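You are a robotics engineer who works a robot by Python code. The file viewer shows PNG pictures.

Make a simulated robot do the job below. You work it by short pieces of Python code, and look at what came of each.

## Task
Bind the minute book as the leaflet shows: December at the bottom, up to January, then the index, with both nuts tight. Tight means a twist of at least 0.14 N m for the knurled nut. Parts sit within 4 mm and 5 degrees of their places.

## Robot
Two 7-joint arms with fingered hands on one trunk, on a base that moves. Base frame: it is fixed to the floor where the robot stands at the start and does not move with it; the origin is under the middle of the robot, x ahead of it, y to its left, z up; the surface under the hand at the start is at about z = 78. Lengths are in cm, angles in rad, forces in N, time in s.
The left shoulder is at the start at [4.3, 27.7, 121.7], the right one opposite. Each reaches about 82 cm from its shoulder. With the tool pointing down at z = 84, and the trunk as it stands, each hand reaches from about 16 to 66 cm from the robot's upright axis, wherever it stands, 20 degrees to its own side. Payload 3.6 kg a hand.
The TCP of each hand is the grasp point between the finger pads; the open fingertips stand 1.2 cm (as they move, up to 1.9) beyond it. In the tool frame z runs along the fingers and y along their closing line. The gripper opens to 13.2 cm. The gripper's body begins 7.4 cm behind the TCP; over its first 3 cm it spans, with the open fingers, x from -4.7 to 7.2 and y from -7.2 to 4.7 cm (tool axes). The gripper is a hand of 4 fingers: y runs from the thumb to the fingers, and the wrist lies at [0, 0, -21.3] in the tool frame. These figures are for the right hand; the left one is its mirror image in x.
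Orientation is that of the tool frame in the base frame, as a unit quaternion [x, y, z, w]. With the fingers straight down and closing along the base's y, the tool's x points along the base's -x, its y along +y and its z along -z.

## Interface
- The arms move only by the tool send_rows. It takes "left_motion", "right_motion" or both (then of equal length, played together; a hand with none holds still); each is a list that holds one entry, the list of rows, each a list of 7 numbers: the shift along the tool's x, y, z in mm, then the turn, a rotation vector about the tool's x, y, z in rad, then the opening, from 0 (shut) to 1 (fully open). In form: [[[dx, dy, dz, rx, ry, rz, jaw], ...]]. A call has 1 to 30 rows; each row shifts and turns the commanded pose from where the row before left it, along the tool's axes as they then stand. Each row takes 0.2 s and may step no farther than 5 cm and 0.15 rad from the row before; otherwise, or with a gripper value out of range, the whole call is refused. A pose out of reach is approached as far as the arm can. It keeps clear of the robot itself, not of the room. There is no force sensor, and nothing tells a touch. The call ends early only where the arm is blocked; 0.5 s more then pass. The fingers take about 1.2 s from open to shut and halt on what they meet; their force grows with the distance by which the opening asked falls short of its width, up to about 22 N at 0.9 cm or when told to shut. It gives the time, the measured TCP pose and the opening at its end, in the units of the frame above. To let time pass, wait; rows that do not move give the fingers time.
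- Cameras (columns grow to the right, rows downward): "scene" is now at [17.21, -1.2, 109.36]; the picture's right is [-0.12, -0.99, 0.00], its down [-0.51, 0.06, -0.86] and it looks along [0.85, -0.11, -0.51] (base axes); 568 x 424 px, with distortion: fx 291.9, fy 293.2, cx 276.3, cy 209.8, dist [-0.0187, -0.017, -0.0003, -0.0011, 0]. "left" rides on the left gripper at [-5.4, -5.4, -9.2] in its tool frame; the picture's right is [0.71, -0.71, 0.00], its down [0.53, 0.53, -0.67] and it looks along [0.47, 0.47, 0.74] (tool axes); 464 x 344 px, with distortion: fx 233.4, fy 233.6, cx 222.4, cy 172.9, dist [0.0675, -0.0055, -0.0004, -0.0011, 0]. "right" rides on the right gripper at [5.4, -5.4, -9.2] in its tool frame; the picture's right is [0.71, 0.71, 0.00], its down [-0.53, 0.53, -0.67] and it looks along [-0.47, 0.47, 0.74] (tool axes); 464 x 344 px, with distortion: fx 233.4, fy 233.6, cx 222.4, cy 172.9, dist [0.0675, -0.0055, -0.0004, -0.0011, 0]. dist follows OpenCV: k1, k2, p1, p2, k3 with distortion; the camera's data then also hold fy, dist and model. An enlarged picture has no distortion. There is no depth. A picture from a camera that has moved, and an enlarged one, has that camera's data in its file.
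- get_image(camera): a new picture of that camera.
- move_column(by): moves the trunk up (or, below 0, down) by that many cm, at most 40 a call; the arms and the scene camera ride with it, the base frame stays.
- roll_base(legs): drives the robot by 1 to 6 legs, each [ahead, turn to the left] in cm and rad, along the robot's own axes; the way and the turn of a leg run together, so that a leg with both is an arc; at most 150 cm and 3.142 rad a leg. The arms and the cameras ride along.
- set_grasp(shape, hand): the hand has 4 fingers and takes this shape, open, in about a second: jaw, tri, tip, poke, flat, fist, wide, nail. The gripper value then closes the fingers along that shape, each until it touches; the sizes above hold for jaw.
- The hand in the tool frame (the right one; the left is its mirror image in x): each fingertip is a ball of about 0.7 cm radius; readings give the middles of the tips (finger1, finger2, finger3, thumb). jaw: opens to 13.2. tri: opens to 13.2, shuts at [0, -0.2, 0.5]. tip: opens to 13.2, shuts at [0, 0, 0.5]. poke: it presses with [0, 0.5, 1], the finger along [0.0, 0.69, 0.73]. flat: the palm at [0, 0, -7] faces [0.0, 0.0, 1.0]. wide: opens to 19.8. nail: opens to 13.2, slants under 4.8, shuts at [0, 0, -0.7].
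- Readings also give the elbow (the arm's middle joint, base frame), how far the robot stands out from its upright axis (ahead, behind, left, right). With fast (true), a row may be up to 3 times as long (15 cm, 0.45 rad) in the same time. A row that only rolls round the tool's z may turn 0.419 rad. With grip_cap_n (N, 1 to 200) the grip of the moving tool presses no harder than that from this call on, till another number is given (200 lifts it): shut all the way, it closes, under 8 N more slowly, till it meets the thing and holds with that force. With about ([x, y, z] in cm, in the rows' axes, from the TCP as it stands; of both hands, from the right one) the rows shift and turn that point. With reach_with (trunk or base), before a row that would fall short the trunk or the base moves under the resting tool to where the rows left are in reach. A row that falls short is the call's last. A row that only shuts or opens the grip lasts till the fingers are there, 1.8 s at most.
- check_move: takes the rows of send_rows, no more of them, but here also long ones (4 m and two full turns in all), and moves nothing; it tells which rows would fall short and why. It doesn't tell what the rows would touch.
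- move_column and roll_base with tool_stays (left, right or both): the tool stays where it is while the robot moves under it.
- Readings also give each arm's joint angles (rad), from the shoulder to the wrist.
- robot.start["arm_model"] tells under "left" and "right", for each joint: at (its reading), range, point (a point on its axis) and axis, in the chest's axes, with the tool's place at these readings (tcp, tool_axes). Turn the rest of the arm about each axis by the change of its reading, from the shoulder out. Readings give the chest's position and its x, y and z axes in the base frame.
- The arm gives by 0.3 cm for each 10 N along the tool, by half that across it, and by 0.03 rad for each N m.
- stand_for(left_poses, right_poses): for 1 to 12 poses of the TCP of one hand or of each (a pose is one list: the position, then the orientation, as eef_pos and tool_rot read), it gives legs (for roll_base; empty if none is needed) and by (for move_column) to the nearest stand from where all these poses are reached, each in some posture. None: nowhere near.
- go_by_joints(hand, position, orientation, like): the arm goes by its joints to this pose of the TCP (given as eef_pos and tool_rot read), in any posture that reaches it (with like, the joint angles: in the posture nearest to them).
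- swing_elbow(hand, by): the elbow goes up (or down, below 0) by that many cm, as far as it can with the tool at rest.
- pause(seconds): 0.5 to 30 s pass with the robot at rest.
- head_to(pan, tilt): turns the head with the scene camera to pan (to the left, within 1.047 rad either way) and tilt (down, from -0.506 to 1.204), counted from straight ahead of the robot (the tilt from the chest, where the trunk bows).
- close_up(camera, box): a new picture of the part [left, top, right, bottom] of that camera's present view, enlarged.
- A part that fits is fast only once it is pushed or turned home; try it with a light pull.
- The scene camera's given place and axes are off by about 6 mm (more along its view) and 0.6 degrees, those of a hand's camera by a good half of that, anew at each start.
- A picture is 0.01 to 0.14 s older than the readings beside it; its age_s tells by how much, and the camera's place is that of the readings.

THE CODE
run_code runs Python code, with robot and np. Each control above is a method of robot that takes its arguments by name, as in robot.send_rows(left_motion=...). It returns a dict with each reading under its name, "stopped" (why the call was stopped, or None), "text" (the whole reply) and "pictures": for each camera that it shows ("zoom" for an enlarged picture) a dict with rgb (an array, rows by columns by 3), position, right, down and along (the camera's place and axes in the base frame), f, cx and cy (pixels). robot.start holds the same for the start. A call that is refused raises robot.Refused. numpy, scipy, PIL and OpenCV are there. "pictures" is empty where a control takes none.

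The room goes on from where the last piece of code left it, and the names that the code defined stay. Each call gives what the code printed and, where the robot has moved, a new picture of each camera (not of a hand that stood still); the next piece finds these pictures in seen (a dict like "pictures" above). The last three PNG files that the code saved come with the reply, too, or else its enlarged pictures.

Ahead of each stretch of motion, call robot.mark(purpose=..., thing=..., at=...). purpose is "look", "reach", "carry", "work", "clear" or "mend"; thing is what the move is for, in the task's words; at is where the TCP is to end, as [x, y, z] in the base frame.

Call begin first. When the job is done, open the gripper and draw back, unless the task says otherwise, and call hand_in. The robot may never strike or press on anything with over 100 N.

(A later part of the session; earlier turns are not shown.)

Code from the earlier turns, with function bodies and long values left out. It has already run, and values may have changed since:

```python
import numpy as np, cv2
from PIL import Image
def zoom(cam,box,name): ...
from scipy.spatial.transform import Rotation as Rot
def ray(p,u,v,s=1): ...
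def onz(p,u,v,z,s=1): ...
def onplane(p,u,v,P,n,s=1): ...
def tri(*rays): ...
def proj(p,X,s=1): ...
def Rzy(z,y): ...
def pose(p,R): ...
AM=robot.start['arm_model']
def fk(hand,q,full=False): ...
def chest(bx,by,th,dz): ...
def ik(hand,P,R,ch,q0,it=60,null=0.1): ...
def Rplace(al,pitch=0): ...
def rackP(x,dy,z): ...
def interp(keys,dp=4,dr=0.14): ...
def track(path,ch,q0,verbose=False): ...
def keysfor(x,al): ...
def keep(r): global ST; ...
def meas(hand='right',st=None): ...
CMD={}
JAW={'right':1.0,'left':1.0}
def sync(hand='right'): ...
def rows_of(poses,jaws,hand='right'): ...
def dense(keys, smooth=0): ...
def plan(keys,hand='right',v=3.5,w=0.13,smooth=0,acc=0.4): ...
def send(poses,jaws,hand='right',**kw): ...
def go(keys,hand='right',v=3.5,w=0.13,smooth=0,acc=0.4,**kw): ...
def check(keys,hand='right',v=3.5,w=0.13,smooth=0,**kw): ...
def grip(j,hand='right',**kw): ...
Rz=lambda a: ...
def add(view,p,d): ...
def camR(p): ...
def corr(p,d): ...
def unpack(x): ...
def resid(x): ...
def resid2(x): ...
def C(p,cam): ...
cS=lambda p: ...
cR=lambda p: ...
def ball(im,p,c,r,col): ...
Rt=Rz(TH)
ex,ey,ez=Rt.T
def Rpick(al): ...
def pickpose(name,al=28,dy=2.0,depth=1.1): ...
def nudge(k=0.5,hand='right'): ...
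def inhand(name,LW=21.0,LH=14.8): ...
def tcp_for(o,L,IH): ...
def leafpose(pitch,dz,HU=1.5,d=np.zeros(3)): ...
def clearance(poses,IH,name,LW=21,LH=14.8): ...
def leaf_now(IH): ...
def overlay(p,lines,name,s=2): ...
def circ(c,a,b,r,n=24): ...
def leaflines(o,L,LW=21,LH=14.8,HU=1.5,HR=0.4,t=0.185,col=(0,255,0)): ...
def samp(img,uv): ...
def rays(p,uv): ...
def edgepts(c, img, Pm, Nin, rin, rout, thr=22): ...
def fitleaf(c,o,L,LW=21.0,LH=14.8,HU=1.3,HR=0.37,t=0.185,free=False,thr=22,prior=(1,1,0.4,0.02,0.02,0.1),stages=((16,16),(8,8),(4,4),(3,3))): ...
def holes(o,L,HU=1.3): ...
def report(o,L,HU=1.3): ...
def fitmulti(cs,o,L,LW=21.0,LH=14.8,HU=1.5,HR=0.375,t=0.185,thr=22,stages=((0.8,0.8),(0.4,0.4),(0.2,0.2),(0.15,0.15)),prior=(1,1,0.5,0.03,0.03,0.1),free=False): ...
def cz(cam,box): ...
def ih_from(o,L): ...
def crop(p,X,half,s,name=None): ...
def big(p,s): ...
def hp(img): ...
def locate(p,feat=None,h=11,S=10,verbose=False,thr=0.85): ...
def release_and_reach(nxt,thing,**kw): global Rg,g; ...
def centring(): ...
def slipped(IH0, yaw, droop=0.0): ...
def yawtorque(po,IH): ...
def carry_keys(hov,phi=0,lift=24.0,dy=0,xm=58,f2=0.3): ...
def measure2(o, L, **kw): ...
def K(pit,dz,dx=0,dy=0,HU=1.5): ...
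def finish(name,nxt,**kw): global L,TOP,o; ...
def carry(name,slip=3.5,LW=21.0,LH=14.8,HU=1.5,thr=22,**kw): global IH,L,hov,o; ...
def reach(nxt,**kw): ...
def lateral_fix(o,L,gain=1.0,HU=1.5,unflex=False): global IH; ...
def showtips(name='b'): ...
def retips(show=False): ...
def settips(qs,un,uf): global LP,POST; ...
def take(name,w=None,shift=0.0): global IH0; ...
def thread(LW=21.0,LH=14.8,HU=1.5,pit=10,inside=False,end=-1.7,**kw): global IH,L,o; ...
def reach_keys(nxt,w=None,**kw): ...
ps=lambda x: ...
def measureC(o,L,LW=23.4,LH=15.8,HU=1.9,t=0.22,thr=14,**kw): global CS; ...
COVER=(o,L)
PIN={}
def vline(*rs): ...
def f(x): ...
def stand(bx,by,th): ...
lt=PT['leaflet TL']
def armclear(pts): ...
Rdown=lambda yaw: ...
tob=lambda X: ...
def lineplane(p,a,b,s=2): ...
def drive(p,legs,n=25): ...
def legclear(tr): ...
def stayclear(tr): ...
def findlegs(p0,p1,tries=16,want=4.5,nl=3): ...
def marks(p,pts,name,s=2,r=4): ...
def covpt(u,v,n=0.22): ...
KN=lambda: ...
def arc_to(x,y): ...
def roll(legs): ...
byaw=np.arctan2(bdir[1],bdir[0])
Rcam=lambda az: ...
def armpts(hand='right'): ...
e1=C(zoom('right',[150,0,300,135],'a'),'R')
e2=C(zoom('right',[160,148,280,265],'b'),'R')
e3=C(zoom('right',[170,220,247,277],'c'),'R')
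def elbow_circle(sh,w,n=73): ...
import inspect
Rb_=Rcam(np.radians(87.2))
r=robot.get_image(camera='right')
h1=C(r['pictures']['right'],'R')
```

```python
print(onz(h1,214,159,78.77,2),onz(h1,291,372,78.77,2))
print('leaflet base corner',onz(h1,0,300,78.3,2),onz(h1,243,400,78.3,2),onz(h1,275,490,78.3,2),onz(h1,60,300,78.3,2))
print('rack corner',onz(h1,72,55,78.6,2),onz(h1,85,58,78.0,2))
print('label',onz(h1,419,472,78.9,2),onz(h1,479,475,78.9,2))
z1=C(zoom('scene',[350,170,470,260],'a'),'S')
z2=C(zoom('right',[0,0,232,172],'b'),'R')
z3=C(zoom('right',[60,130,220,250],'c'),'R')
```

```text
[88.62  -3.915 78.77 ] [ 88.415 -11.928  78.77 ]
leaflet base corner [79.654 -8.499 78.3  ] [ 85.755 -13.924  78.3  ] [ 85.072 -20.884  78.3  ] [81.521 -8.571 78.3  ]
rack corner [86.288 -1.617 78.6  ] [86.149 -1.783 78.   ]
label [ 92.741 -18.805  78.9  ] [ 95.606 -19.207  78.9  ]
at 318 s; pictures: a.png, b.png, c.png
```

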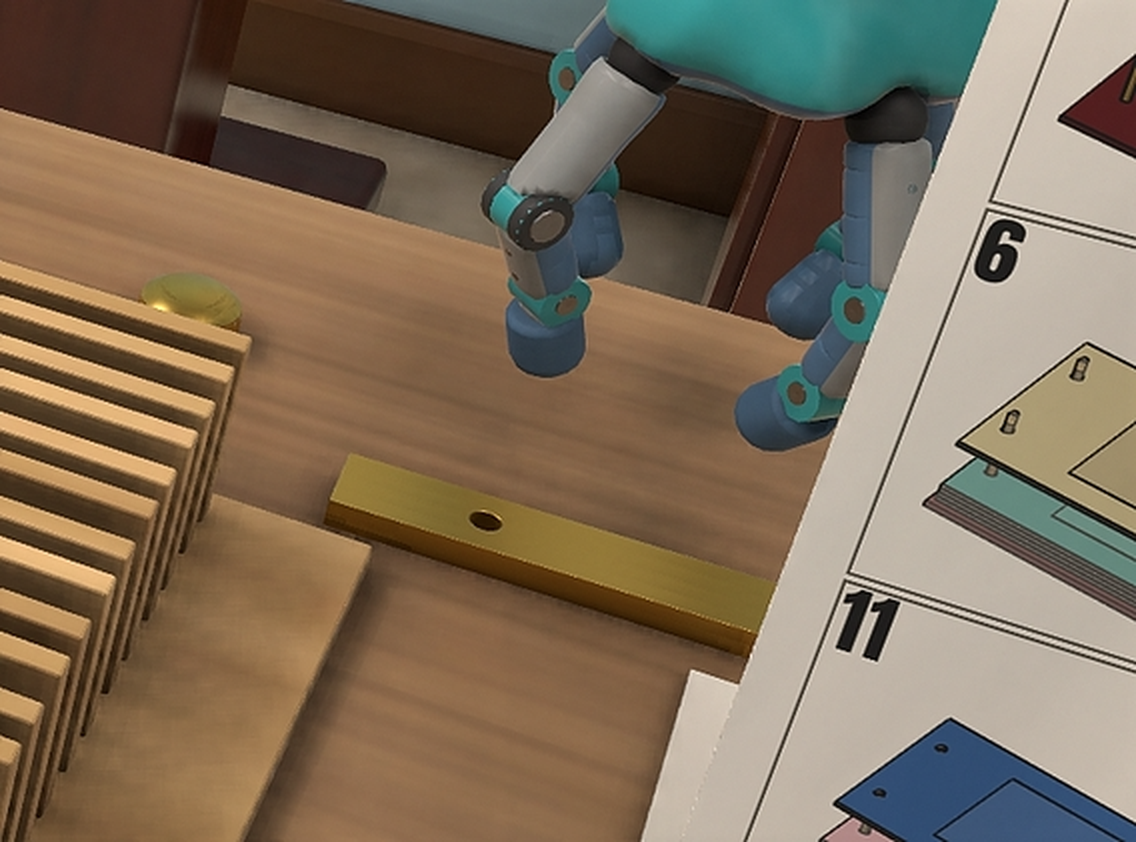

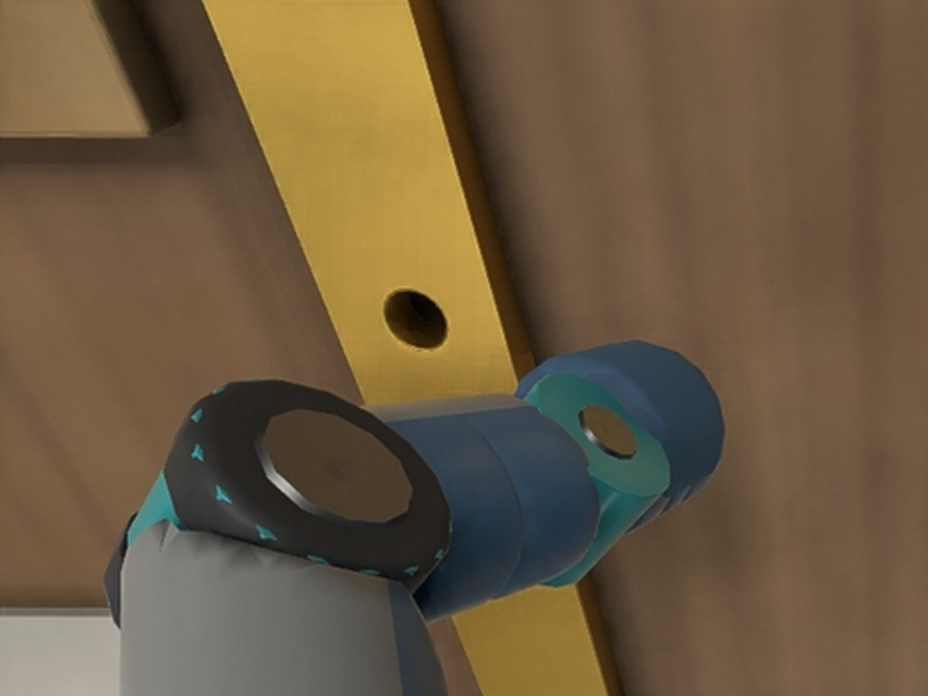

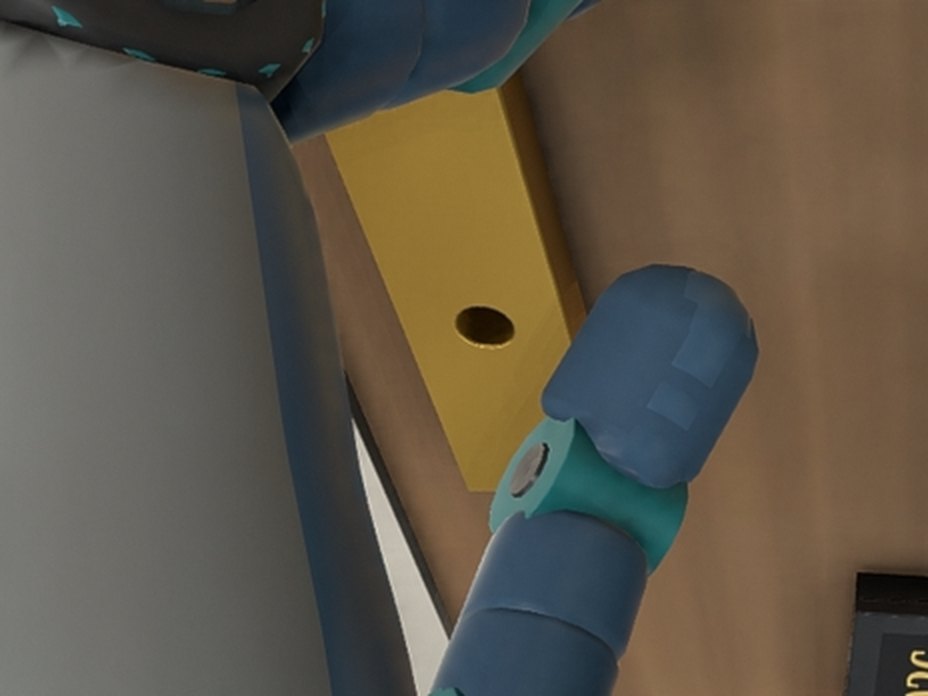

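```python
print('lt',lt)
pts=armpts();print(pts)
z4=C(cz('scene',[400,40,568,166]),'S')
L=[(np.array([pts[3],pts[5]]),(255,0,0)),(np.array([pts[5],meas()[0]]),(255,0,0))]
d=(pts[3]-pts[5]);d/=np.linalg.norm(d);vv=pts[5]-np.array(z4['position']);n=np.cross(d,vv);n/=np.linalg.norm(n)
for k in [-4,-3,3,4]: L.append((np.array([pts[3]+k*n,pts[5]+k*n-4*d]),(0,255,0) if abs(k)==3 else (255,255,0)))
L.append((np.array([lt,lt-ey*20]),(0,0,255)))
overlay(z4,L,'a');print(n)
```

```text
lt [ 82.224  -8.872 104.422]
[[ 42.903 -17.142 130.705]
 [ 49.525 -18.695 130.708]
 [ 58.414 -20.75  128.6  ]
 [ 79.279 -23.205 121.964]
 [ 85.934 -19.058 116.308]
 [ 94.909  -6.818 103.932]
 [ 94.9    -6.818  98.431]]
[0.228 0.614 0.756]
at 318 s; pictures: a.png
```

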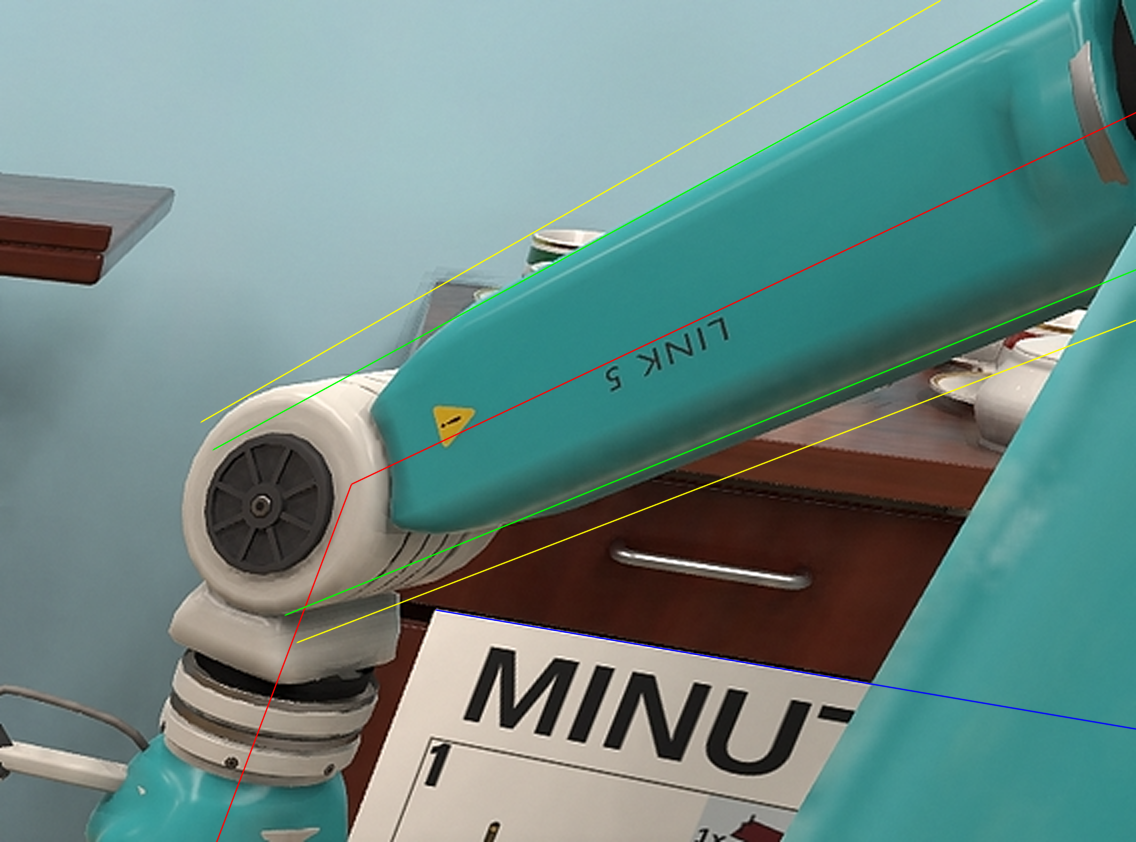

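```python
bh=np.array([[88.62,-3.915,78.77],[88.415,-11.928,78.77]]);BARC=bh.mean(0);bd=bh[0]-bh[1];bd/=np.linalg.norm(bd);byaw=np.arctan2(bd[1],bd[0]);print(BARC,np.degrees(byaw))
bn=np.array([bd[1],-bd[0],0])
sh=pts[1]
def segclear(a,b):
    S=np.array([a+(b-a)*t for t in np.linspace(0,1,40)]);q=(S-lt)@Rt
    return np.sqrt(q[:,0]**2+np.maximum(q[:,1],0)**2+np.maximum(q[:,2],0)**2).min(), np.sqrt(q[:,0]**2+np.maximum(q[:,1],0)**2+q[:,2]**2).min()
for lean in [0,4,6,8,10,12,15]:
    R=Rot.from_rotvec(bd*np.radians(lean)).as_matrix()@Rcam(byaw)
    w=BARC+[0,0,0.5]-R[:,2]*21.4
    print(lean,w.round(1),[(a,round(e[2]),round(segclear(e,w)[0],1)) for a,e in elbow_circle(sh,w)])
print([(a,e.round(1)) for a,e in elbow_circle(sh,pts[5])])
print(AM['right']['range'])
```

```text
[88.518 -7.921 78.77 ] 88.53449728514761
0 [ 88.5  -7.9 100.7] [(-30, 126, np.float64(4.5)), (0, 128, np.float64(4.9)), (20, 127, np.float64(5.0)), (40, 125, np.float64(4.8)), (60, 121, np.float64(4.2)), (80, 117, np.float64(3.0))]
4 [ 90.   -8.  100.6] [(-30, 126, np.float64(5.4)), (0, 127, np.float64(5.9)), (20, 127, np.float64(6.0)), (40, 124, np.float64(5.8)), (60, 121, np.float64(5.2)), (80, 117, np.float64(3.8))]
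6 [ 90.8  -8.  100.6] [(-30, 125, np.float64(5.8)), (0, 127, np.float64(6.4)), (20, 126, np.float64(6.5)), (40, 124, np.float64(6.3)), (60, 121, np.float64(5.6)), (80, 117, np.float64(4.1))]
8 [ 91.5  -8.  100.5] [(-30, 125, np.float64(6.2)), (0, 127, np.float64(6.8)), (20, 126, np.float64(6.9)), (40, 124, np.float64(6.7)), (60, 121, np.float64(5.9)), (80, 117, np.float64(4.4))]
10 [ 92.2  -8.  100.3] [(-30, 125, np.float64(6.5)), (0, 126, np.float64(7.2)), (20, 125, np.float64(7.3)), (40, 123, np.float64(7.1)), (60, 120, np.float64(6.2)), (80, 117, np.float64(4.7))]
12 [ 93.   -8.  100.2] [(-30, 124, np.float64(6.8)), (0, 126, np.float64(7.5)), (20, 125, np.float64(7.7)), (40, 123, np.float64(7.3)), (60, 120, np.float64(6.5)), (80, 117, np.float64(4.9))]
15 [94.1 -8.1 99.9] [(-30, 123, np.float64(7.1)), (0, 125, np.float64(7.9)), (20, 124, np.float64(8.0)), (40, 122, np.float64(7.7)), (60, 120, np.float64(6.7)), (80, 116, np.float64(5.1))]
[(-30, array([ 77.2,  -4.6, 126.6])), (0, array([ 79.7, -10.8, 128.2])), (20, array([ 80.5, -15.3, 127.5])), (40, array([ 80.4, -19.4, 125.5])), (60, array([ 79.4, -22.8, 122.4])), (80, array([ 77.8, -24.8, 118.7]))]
[[-1.15192, 2.96706], [-0.40143, 2.56563], [-2.56563, 2.56563], [0.03491, 2.51327], [-2.86234, 2.86234], [-2.00713, 2.00713], [-3.00197, 3.00197]]
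at 318 s; pictures: none, as the robot has not moved
```

```python
robot.mark(purpose='mend',thing='binding bar',at=[88.55,-7.9,79.3])
r=keep(robot.swing_elbow(hand='right',by=7));print(r['stopped'],r['right_elbow'],r['right_joint angles'],r['right_eef_pos'])
sync('right');print(JAW)
Rb2=Rot.from_rotvec(bd*np.radians(4)).as_matrix()@Rcam(byaw)
def swivel():
    p=armpts();sh,e,w=p[1],p[3],p[5];d=w-sh;d/=np.linalg.norm(d);up=ez-d*d[2];up/=np.linalg.norm(up);sd=np.cross(d,up);return np.degrees(np.arctan2((e-sh)@sd,(e-sh)@up))
print('swivel',swivel(),'clear',armclear(armpts()))
```

```text
None [80.58, -11.62, 128.61] [0.97, 1.391, -2.372, 1.134, -0.237, 0.461, -1.934] [95.03, -6.86, 82.55]
{'right': 0.42424242424242425, 'left': 1.0}
swivel 6.956805849395759 clear 10.727387074811752
at 321 s; pictures: scene
```

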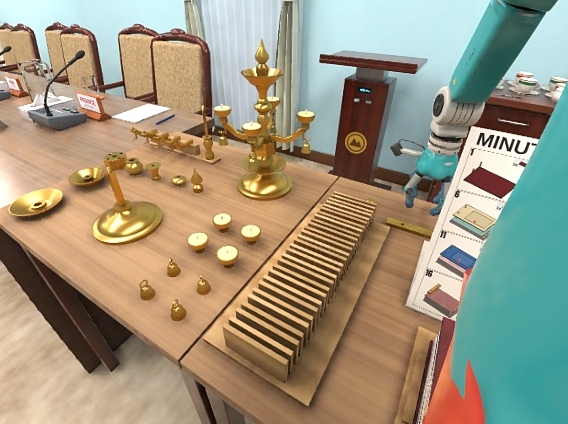

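```python
go([([88.56,-7.92,81.3],Rb2,0.368)],v=2.0)
print(ST['right_elbow'],ST['right_joint angles'],'swivel',swivel(),'clear',armclear(armpts()))
h2=C(robot.get_image(camera='right')['pictures']['right'],'R')
marks(h2,bh,'a',r=8)
z4=C(zoom('scene',[400,60,540,165],'b'),'S')
```

```text
t 322.2 rows 5 pos [88.32 -8.08 81.28] err [-0.24 -0.16 -0.02] rot err deg [ 0.111 -0.209 -0.064] w 4.76 stopped None
[80.87, -13.88, 129.45] [0.899, 1.461, -2.238, 1.372, -0.52, 0.34, -1.735] swivel 12.35817411192766 clear 6.676489352089409
at 322 s; pictures: scene, right, a.png, b.png
```

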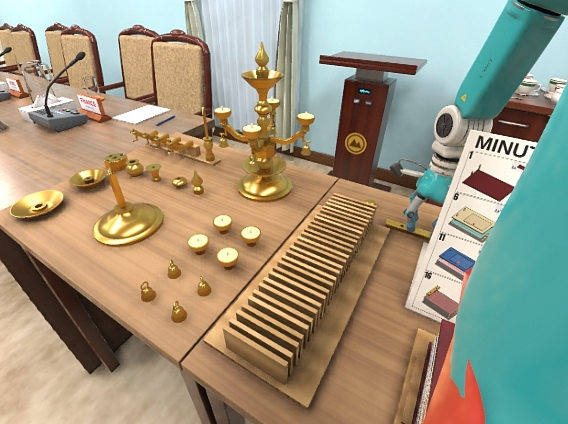

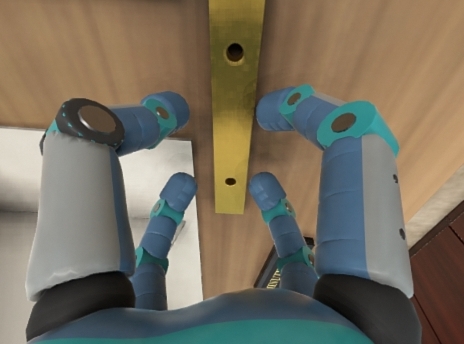

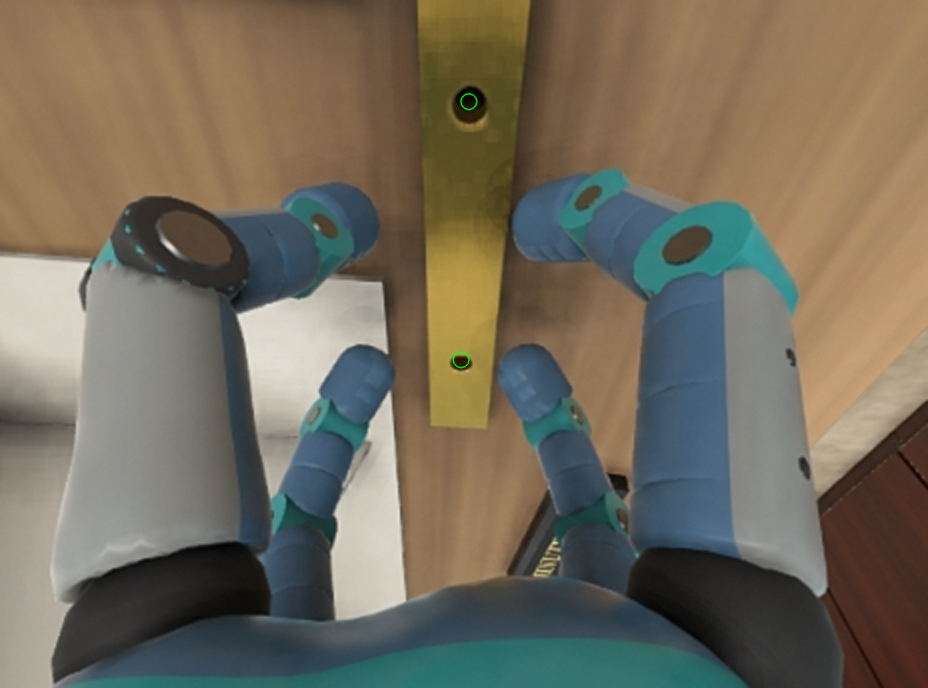

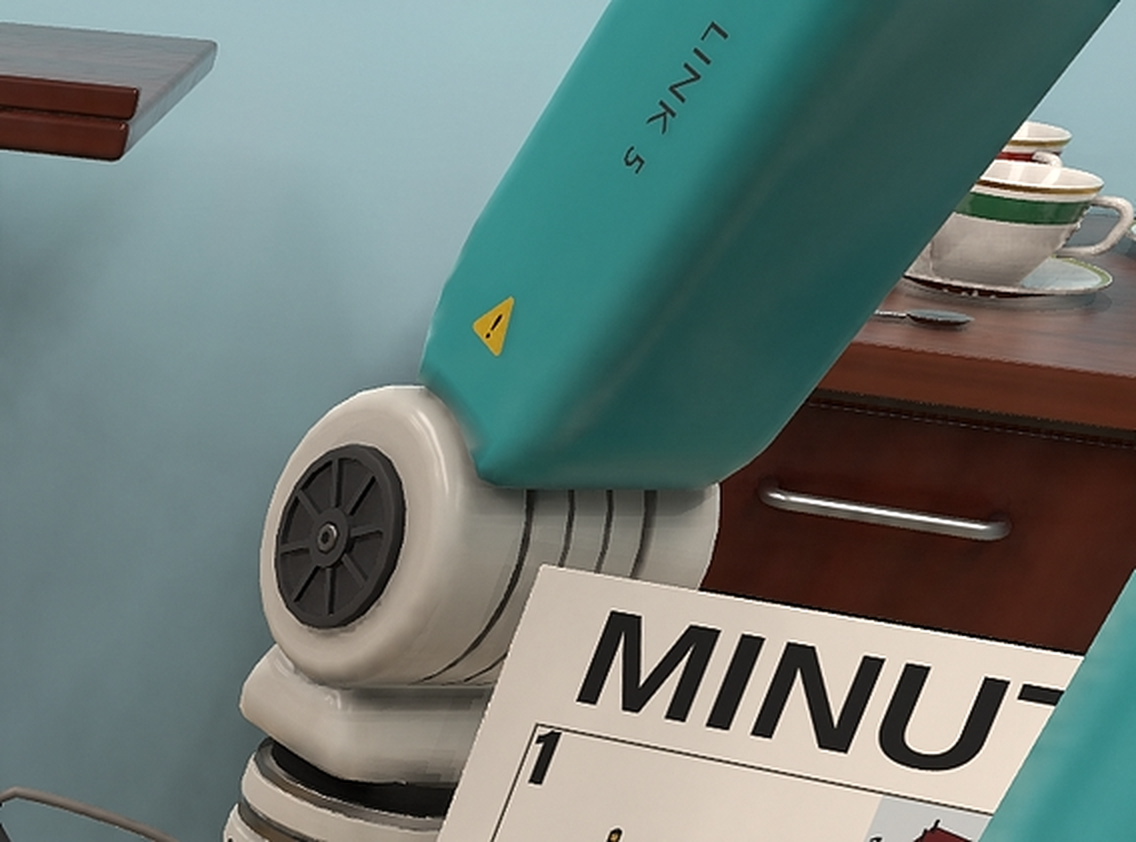

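```python
robot.mark(purpose='reach',thing='binding bar',at=[88.58,-7.97,79.33])
nudge(0.5)
go([([88.58,-7.97,79.33],Rb2)],v=1.0)
def tips(hand='right'):
    p,R=meas(hand);return p+np.array(ST[hand+'_fingertips'])@R.T
print(tips(),'swivel',swivel(),'clear',armclear(armpts()))
```

```text
t 323.5 rows 4 pos [88.56 -8.07 79.48] err [-0.02 -0.1   0.15] rot err deg [ 0.199 -0.423  0.04 ] w 4.79 stopped None
[[ 90.748  -5.894  78.824]
 [ 90.539 -10.211  78.884]
 [ 86.31  -10.184  79.129]
 [ 86.395  -5.801  79.216]] swivel 11.987896944362388 clear 6.122938374182719
at 323 s; pictures: scene, right
```

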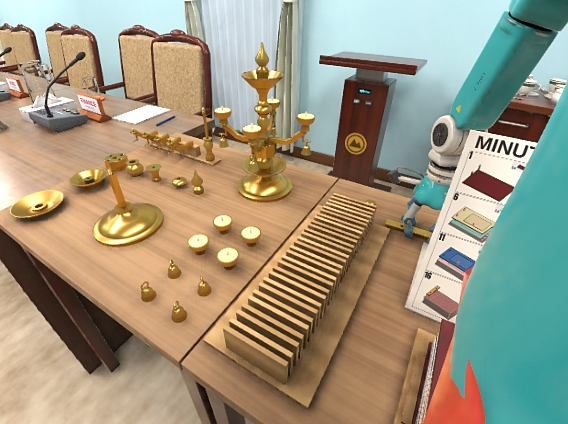

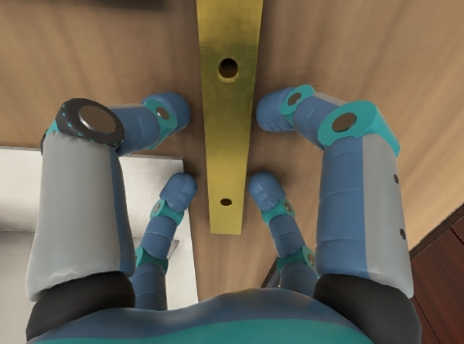

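```python
robot.mark(purpose='mend',thing='binding bar',at=[91.8,-8.1,79.15])
Rb_=Rcam(byaw)
go([([88.9,-8.0,79.3],Rb2,0.30),([91.8,-8.07,79.15],Rb_,0.30)],v=1.0,w=0.03)
print(tips(),'swivel',swivel(),'clear',armclear(armpts()))
```

```text
t 325.0 rows 5 pos [91.75 -8.04 79.18] err [-0.05  0.03  0.03] rot err deg [ 0.064  0.149 -0.102] w 4.09 stopped None
[[93.565 -6.321 78.827]
 [93.456 -9.77  78.824]
 [89.919 -9.758 78.763]
 [89.945 -6.25  78.827]] swivel 11.718671891588471 clear 7.3702924827713465
at 325 s; pictures: scene, right
```

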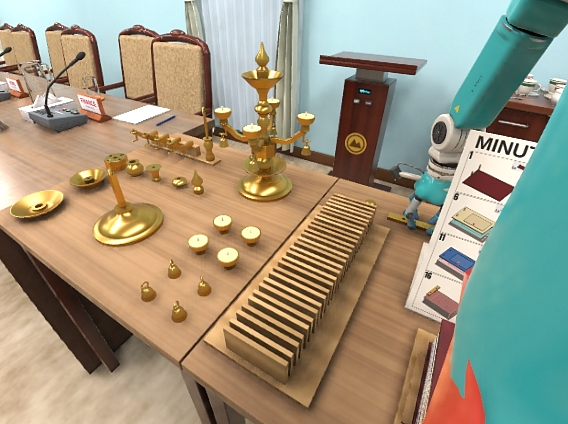

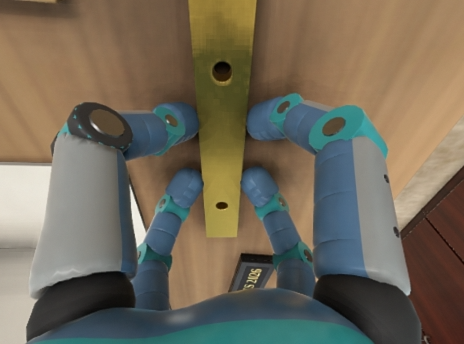

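```python
robot.mark(purpose='carry',thing='binding bar',at=[92.5,-8.0,84])
send([(CMD['right'][0]+[0,0,0.08],Rb_)],[0.0],grip_cap_n=14)
print(tips(),ST['right_fingertips'])
go([([92.0,-8.05,81],Rb_),([92.5,-8.0,84],Rb_)],v=1.5)
print(tips(),ST['right_fingertips'])
h3=C(robot.get_image(camera='right')['pictures']['right'],'R')
z5=C(zoom('scene',[370,170,465,241],'b'),'S')
Image.fromarray(big(h3,2)).save('a.png')
```

```text
t 325.7 rows 1 pos [91.56 -8.   79.19] err [-0.24  0.07 -0.04] rot err deg [-0.042  0.106  0.005] w 3.79 stopped None
[[93.173 -6.577 78.836]
 [93.021 -9.509 78.888]
 [89.953 -9.416 78.904]
 [90.036 -6.441 78.902]] [[2.15, 0.08, 0.35], [0.02, 2.1, 0.3], [-2.14, -0.08, 0.29], [-0.03, -2.18, 0.29]]
t 327.0 rows 5 pos [92.35 -7.96 84.09] err [-0.15  0.04  0.09] rot err deg [0.106 0.042 0.005] w 3.65 stopped None
[[93.963 -6.536 83.741]
 [93.811 -9.468 83.786]
 [90.763 -9.425 83.658]
 [90.919 -6.353 83.744]] [[2.15, 0.08, 0.35], [0.02, 2.1, 0.3], [-2.16, -0.03, 0.43], [0.07, -2.15, 0.35]]
at 327 s; pictures: scene, right, b.png, a.png
```

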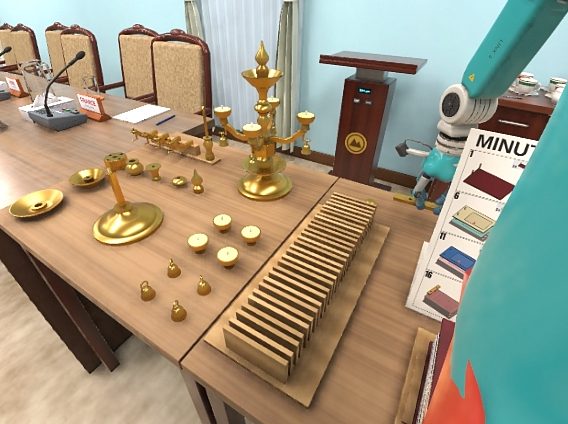

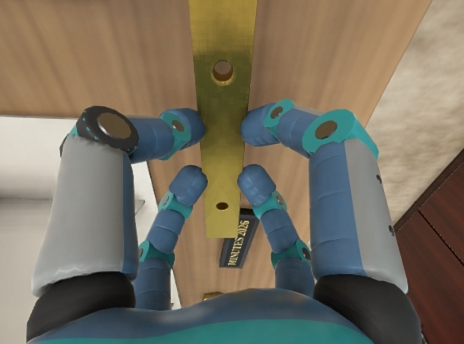

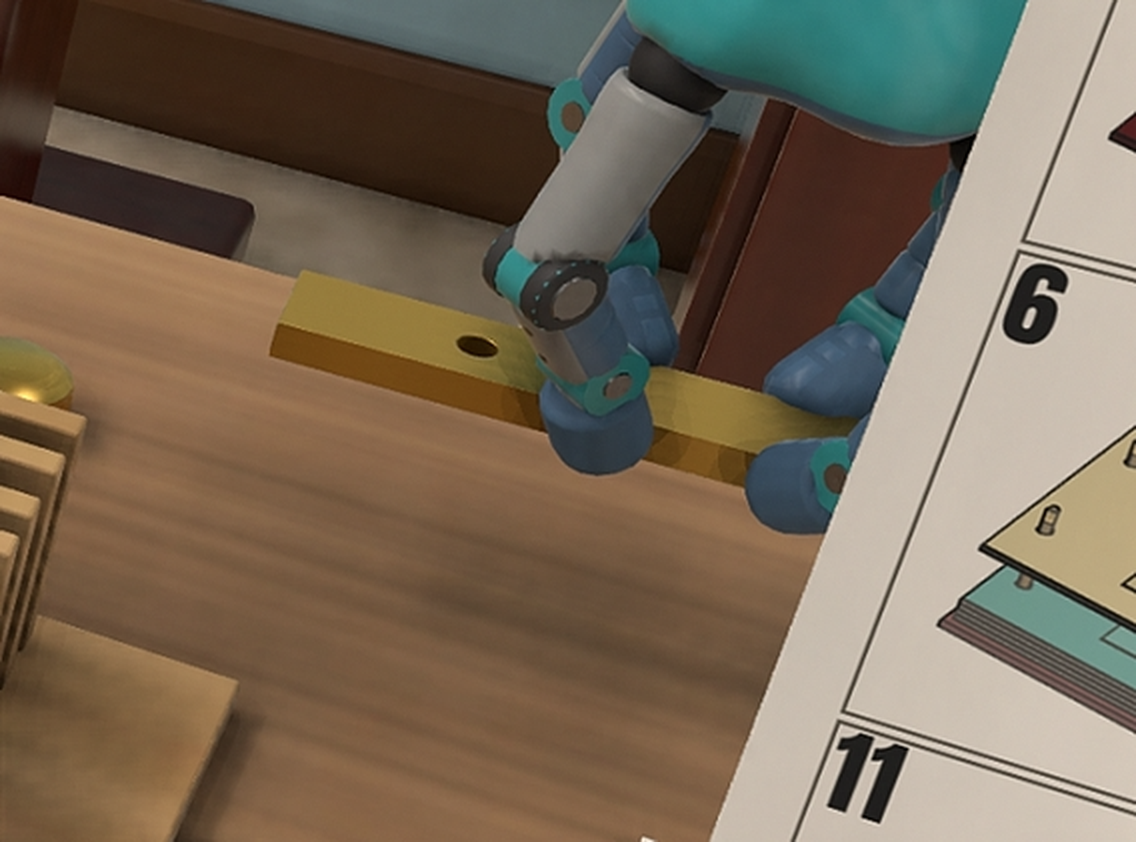

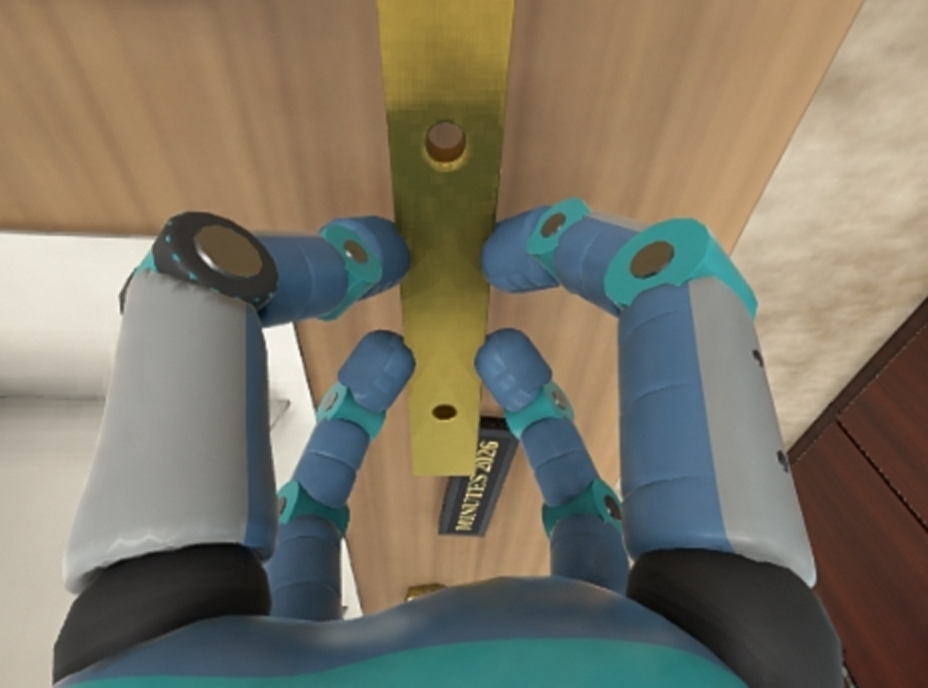

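```python
PICK=(21.56,-14.24,1.332)
lg=arc_to(10.3,-39.7)
endst=drive(tuple(ST['robot x, y, heading']),lg)[-1];print(endst)
def carry_pose(P,R,fr,to):
    # world pose now (base at fr) that becomes (P,R) once the base is at 'to'
    d=Rz(fr[2]-to[2]);return np.array([fr[0],fr[1],0])+d@(np.array(P)-np.array([to[0],to[1],0])),d@R
PM=np.array([53.665,-13.75,86.76]);pyaw=np.arctan2(-13.96+13.54,57.66-49.67)
Ph,Rh=carry_pose(PM+[0,0,5.5],Rcam(pyaw),ST['robot x, y, heading'],endst);print(Ph)
az0=byaw;az1=pyaw+ST['robot x, y, heading'][2]-endst[2]
keys=[([92,0,95],Rcam(az0+0.2*(az1-az0))),([76,14,96],Rcam(az0+0.6*(az1-az0))),(Ph,Rh)]
check(keys,smooth=6)
def simpath(keys,**kw):
    po,_=plan(keys,**kw);q=np.array(ST['right_joint angles']);ch=(np.array(ST['chest position']),np.array(ST['chest axes']).T)
    for P,R in po[::2]+[po[-1]]:
        q,err,pp=ik('right',P,R,ch,q,it=20,null=0.03);print(P.round(1),q.round(2),round(err,2),pp[3].round(0),round(armclear(pp),1))
simpath(keys,smooth=6)
```

```text
leg [[-27.986, -0.355]] end [ 10.3   -39.7     0.977] legs 5.7 stays 2.4
[ 10.3   -39.7     0.977]
[53.193 25.172 92.26 ]
19 every row is in reach
right fingertips at the last pose, as now bent (base frame): [[54.9, 24.1, 92.0], [52.0, 23.2, 92.0], [51.0, 26.1, 91.9], [54.0, 26.9, 91.9]]
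[92.4 -7.2 85.1] [ 0.94  1.55 -2.16  1.35 -0.76  0.43 -1.54] 0.0 [ 81. -15. 132.] 10.2
[92.2 -3.6 90.1] [ 1.12  1.63 -2.18  1.44 -0.97  0.56 -1.23] 0.0 [ 81. -16. 135.] 13.3
[90.3  1.  94.4] [ 1.26  1.68 -2.12  1.54 -1.16  0.71 -0.85] 0.0 [ 80. -16. 137.] 17.0
[85.5  5.7 95.4] [ 1.3   1.63 -2.04  1.65 -1.33  0.77 -0.42] 0.0 [ 80. -14. 137.] 19.2
[80.3 10.2 95.7] [ 1.31  1.54 -1.95  1.72 -1.44  0.83 -0.03] 0.0 [ 80. -12. 136.] 22.1
[74.9 14.3 95.6] [ 1.31  1.42 -1.88  1.76 -1.52  0.89  0.33] 0.0 [ 79.  -8. 135.] 25.0
[68.9 17.5 94.8] [ 1.31  1.27 -1.82  1.78 -1.6   0.93  0.67] 0.0 [ 78.  -4. 133.] 27.0
[62.9 20.4 93.8] [ 1.3   1.11 -1.77  1.76 -1.65  0.98  0.96] 0.0 [ 76.   0. 131.] 28.6
[56.8 23.4 92.9] [ 1.3   0.93 -1.72  1.68 -1.68  1.03  1.21] 0.0 [ 73.   4. 129.] 29.8
[53.2 25.2 92.3] [ 1.3   0.82 -1.69  1.61 -1.68  1.06  1.34] 0.0 [ 70.   7. 128.] 30.6
[53.2 25.2 92.3] [ 1.29  0.82 -1.68  1.61 -1.69  1.07  1.34] 0.0 [ 70.   6. 128.] 30.4
at 327 s; pictures: scene
```

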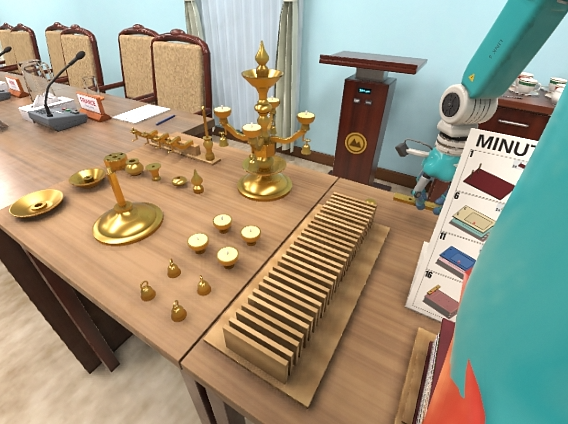

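```python
robot.mark(purpose='carry',thing='binding bar',at=[53.67,-13.75,86.2])
keys[-1]=(Ph+[0,0,1.0],Rh)
go(keys,smooth=6,v=4.0)
print(ST['right_elbow'],ST['right_joint angles'])
r=roll(lg)
r=keep(robot.head_to(pan=-0.78,tilt=0.75));print(r['text'])
```

```text
t 330.9 rows 17 pos [53.16 25.03 92.99] err [-0.033 -0.142 -0.27 ] rot err deg [0.027 0.111 0.001] w 3.66 stopped None
[67.59, 8.86, 133.56] [1.539, 0.775, -2.019, 1.637, -1.485, 0.836, 1.349]
None [9.65, -39.53, 0.984] [53.17, -13.45, 93.02]
t: 334.5
left_eef_pos: [22.66, 5.53, 118.69]
left_tool_rot: [-0.473, 0.881, -0.001, -0.001]
left_width: 13.2
left_shape: jaw
left_fingertips: [[-7.27, 0.01, 0.46], [-0.08, 7.36, 0.53], [7.37, -0.05, 0.57], [0.03, -7.27, 0.58]]
left_joint angles: [1.484, 0.798, -1.075, 1.733, -1.473, 1.747, -0.323]
left_elbow: [-5.52, 10.04, 134.49]
right_eef_pos: [53.13, -13.65, 92.96]
right_tool_rot: [0.914, -0.405, -0.001, 0.0]
right_width: 3.62
right_shape: jaw
right_fingertips: [[2.15, 0.08, 0.35], [0.02, 2.1, 0.3], [-2.09, 0.03, 0.38], [0.07, -2.15, 0.35]]
right_joint angles: [1.538, 0.775, -2.019, 1.637, -1.487, 0.834, 1.347]
right_elbow: [61.39, -33.97, 133.6]
trunk travel left (down, up): [-58.0, 9.6]
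robot x, y, heading: [9.65, -39.54, 0.984]
stands out: [52.6, 25.1, 46.6, 47.5]
chest position: [9.85, -39.13, 130.3]
chest axes: [[0.5543, 0.8323, -0.0032], [-0.8323, 0.5543, 0.0], [0.0018, 0.0027, 1.0]]
head pan, tilt: [-0.78, 0.752]
at 334 s; pictures: scene, right, left
```

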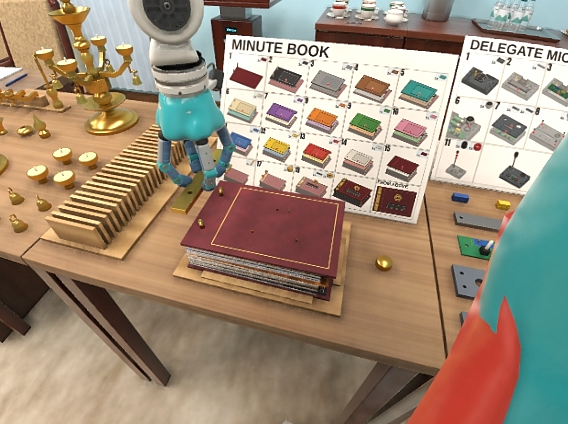

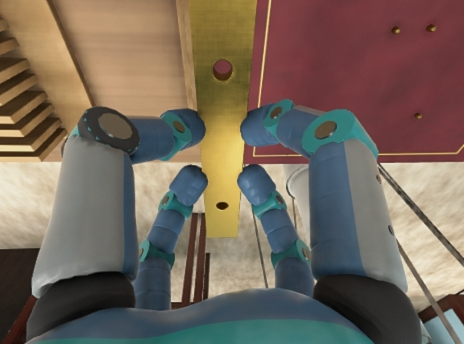

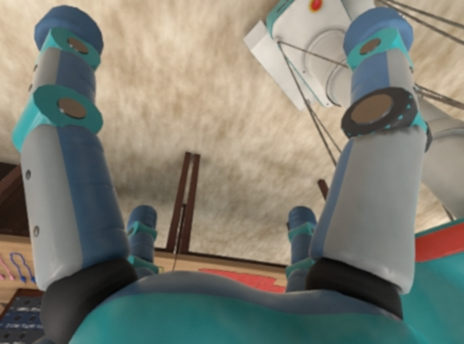

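```python
s1=C(cz('scene',[150,160,260,242]),'S')
KP=[[49.67,-13.54,86.76],[57.66,-13.96,86.76]]
marks(s1,KP,'a',r=6)
s2=zoom('scene',[330,165,425,236],'b')
h4=C(robot.get_image(camera='right')['pictures']['right'],'R')
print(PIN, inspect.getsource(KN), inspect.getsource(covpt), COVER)
marks(h4,KN() if not isinstance(KN(),dict) else list(KN().values()),'c',r=5)
```

```text
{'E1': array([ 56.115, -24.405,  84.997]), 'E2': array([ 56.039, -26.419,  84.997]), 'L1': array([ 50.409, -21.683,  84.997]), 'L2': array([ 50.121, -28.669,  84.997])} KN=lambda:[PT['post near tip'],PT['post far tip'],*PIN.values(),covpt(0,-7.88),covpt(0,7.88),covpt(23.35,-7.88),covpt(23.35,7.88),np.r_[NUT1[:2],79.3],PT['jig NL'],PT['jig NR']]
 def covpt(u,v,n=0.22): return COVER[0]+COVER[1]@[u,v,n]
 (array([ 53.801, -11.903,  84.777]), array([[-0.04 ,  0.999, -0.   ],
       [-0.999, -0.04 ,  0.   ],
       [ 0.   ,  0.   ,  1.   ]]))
at 334 s; pictures: a.png, b.png, c.png
```

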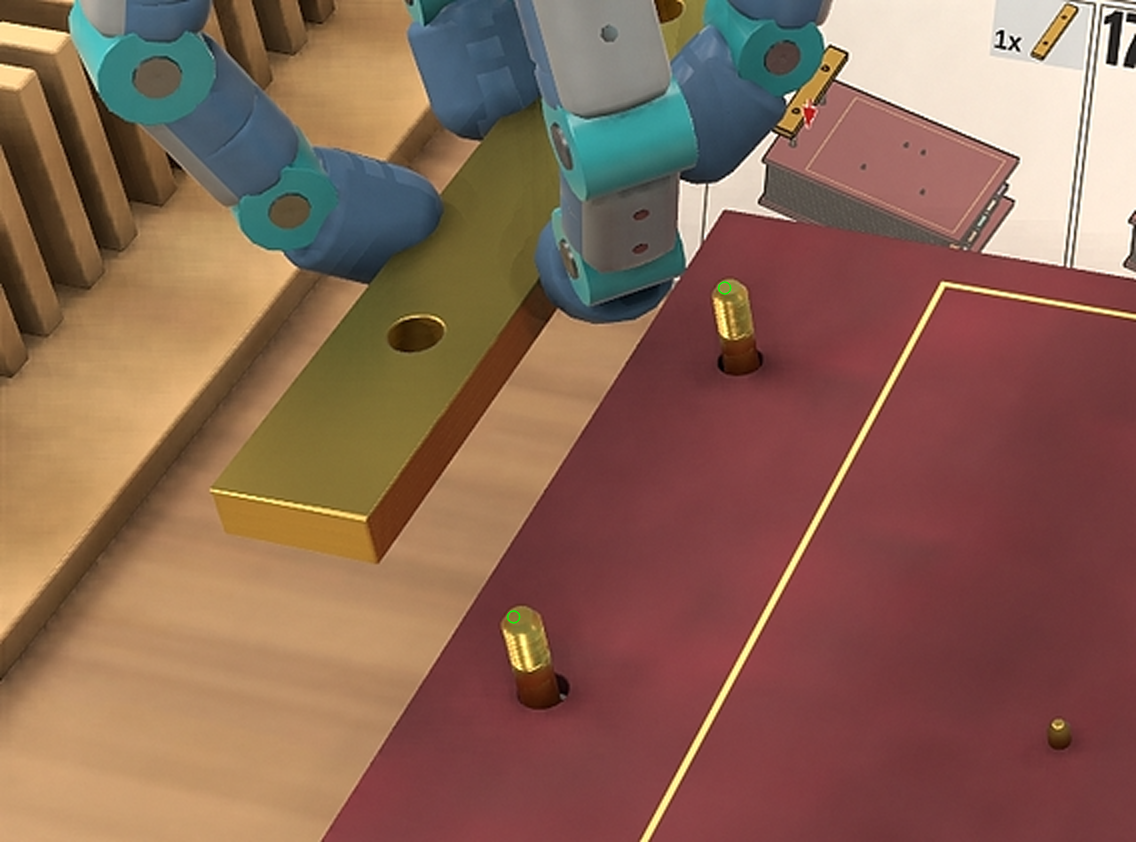

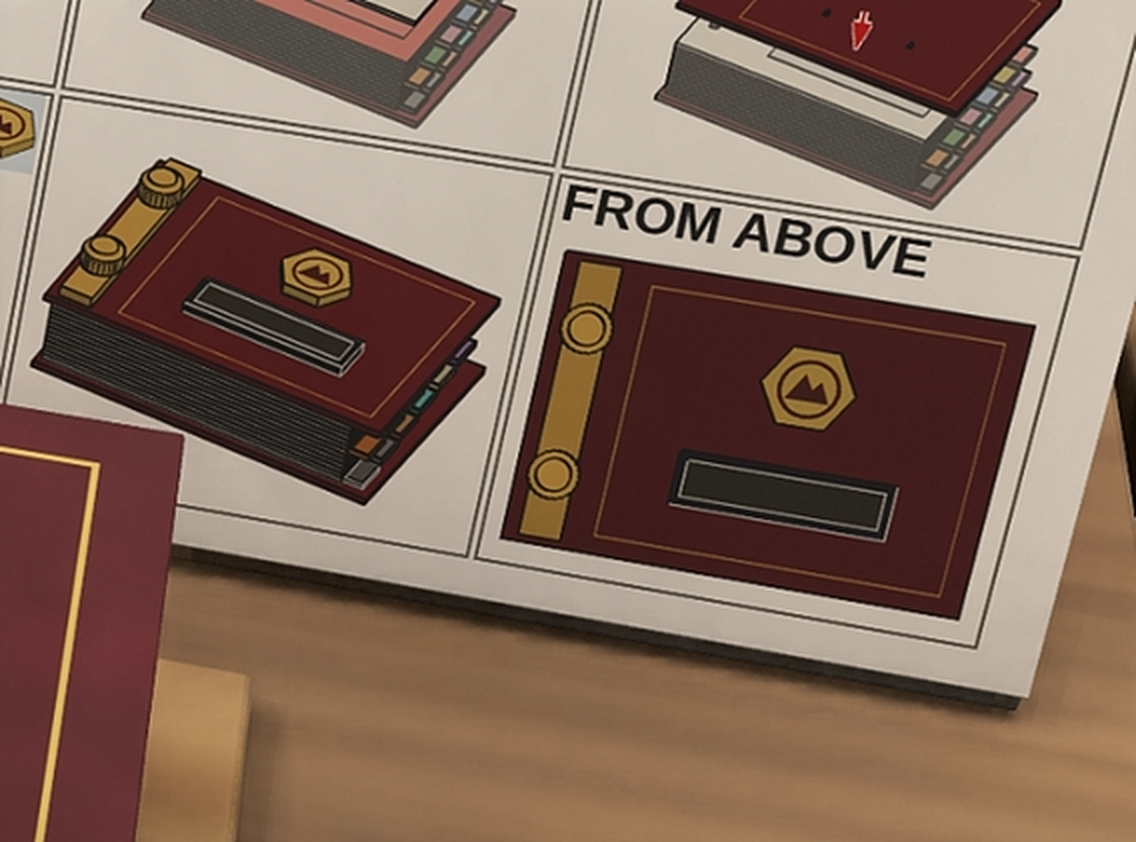

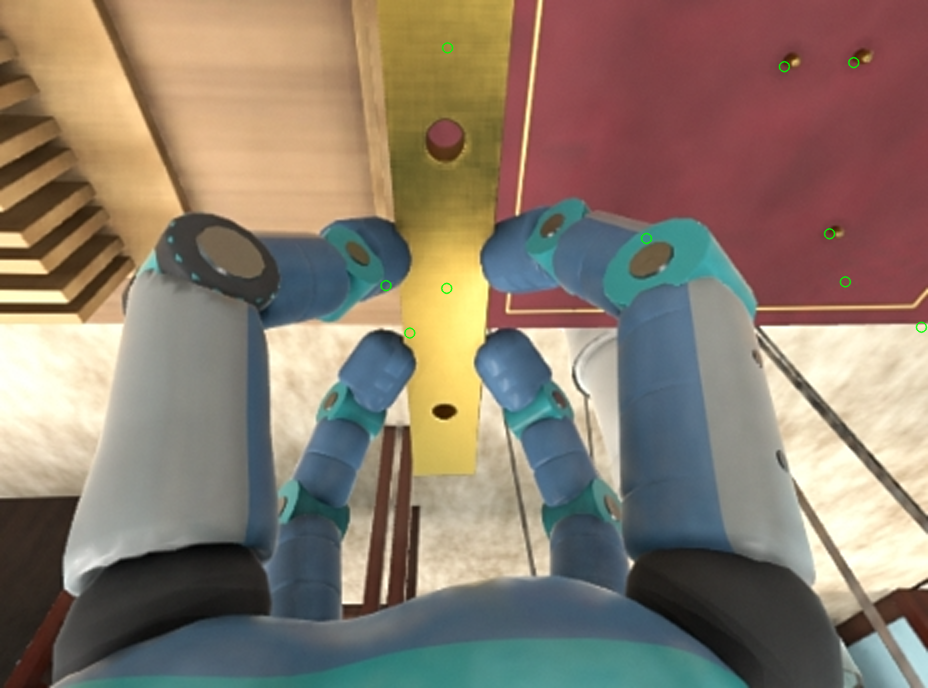

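```python
hz1=C(zoom('right',[180,35,266,99],'a'),'R')
hz2=C(zoom('right',[180,180,266,244],'b'),'R')
hz3=C(zoom('right',[370,0,464,130],'c'),'R')
```

```text
at 334 s; pictures: a.png, b.png, c.png
```

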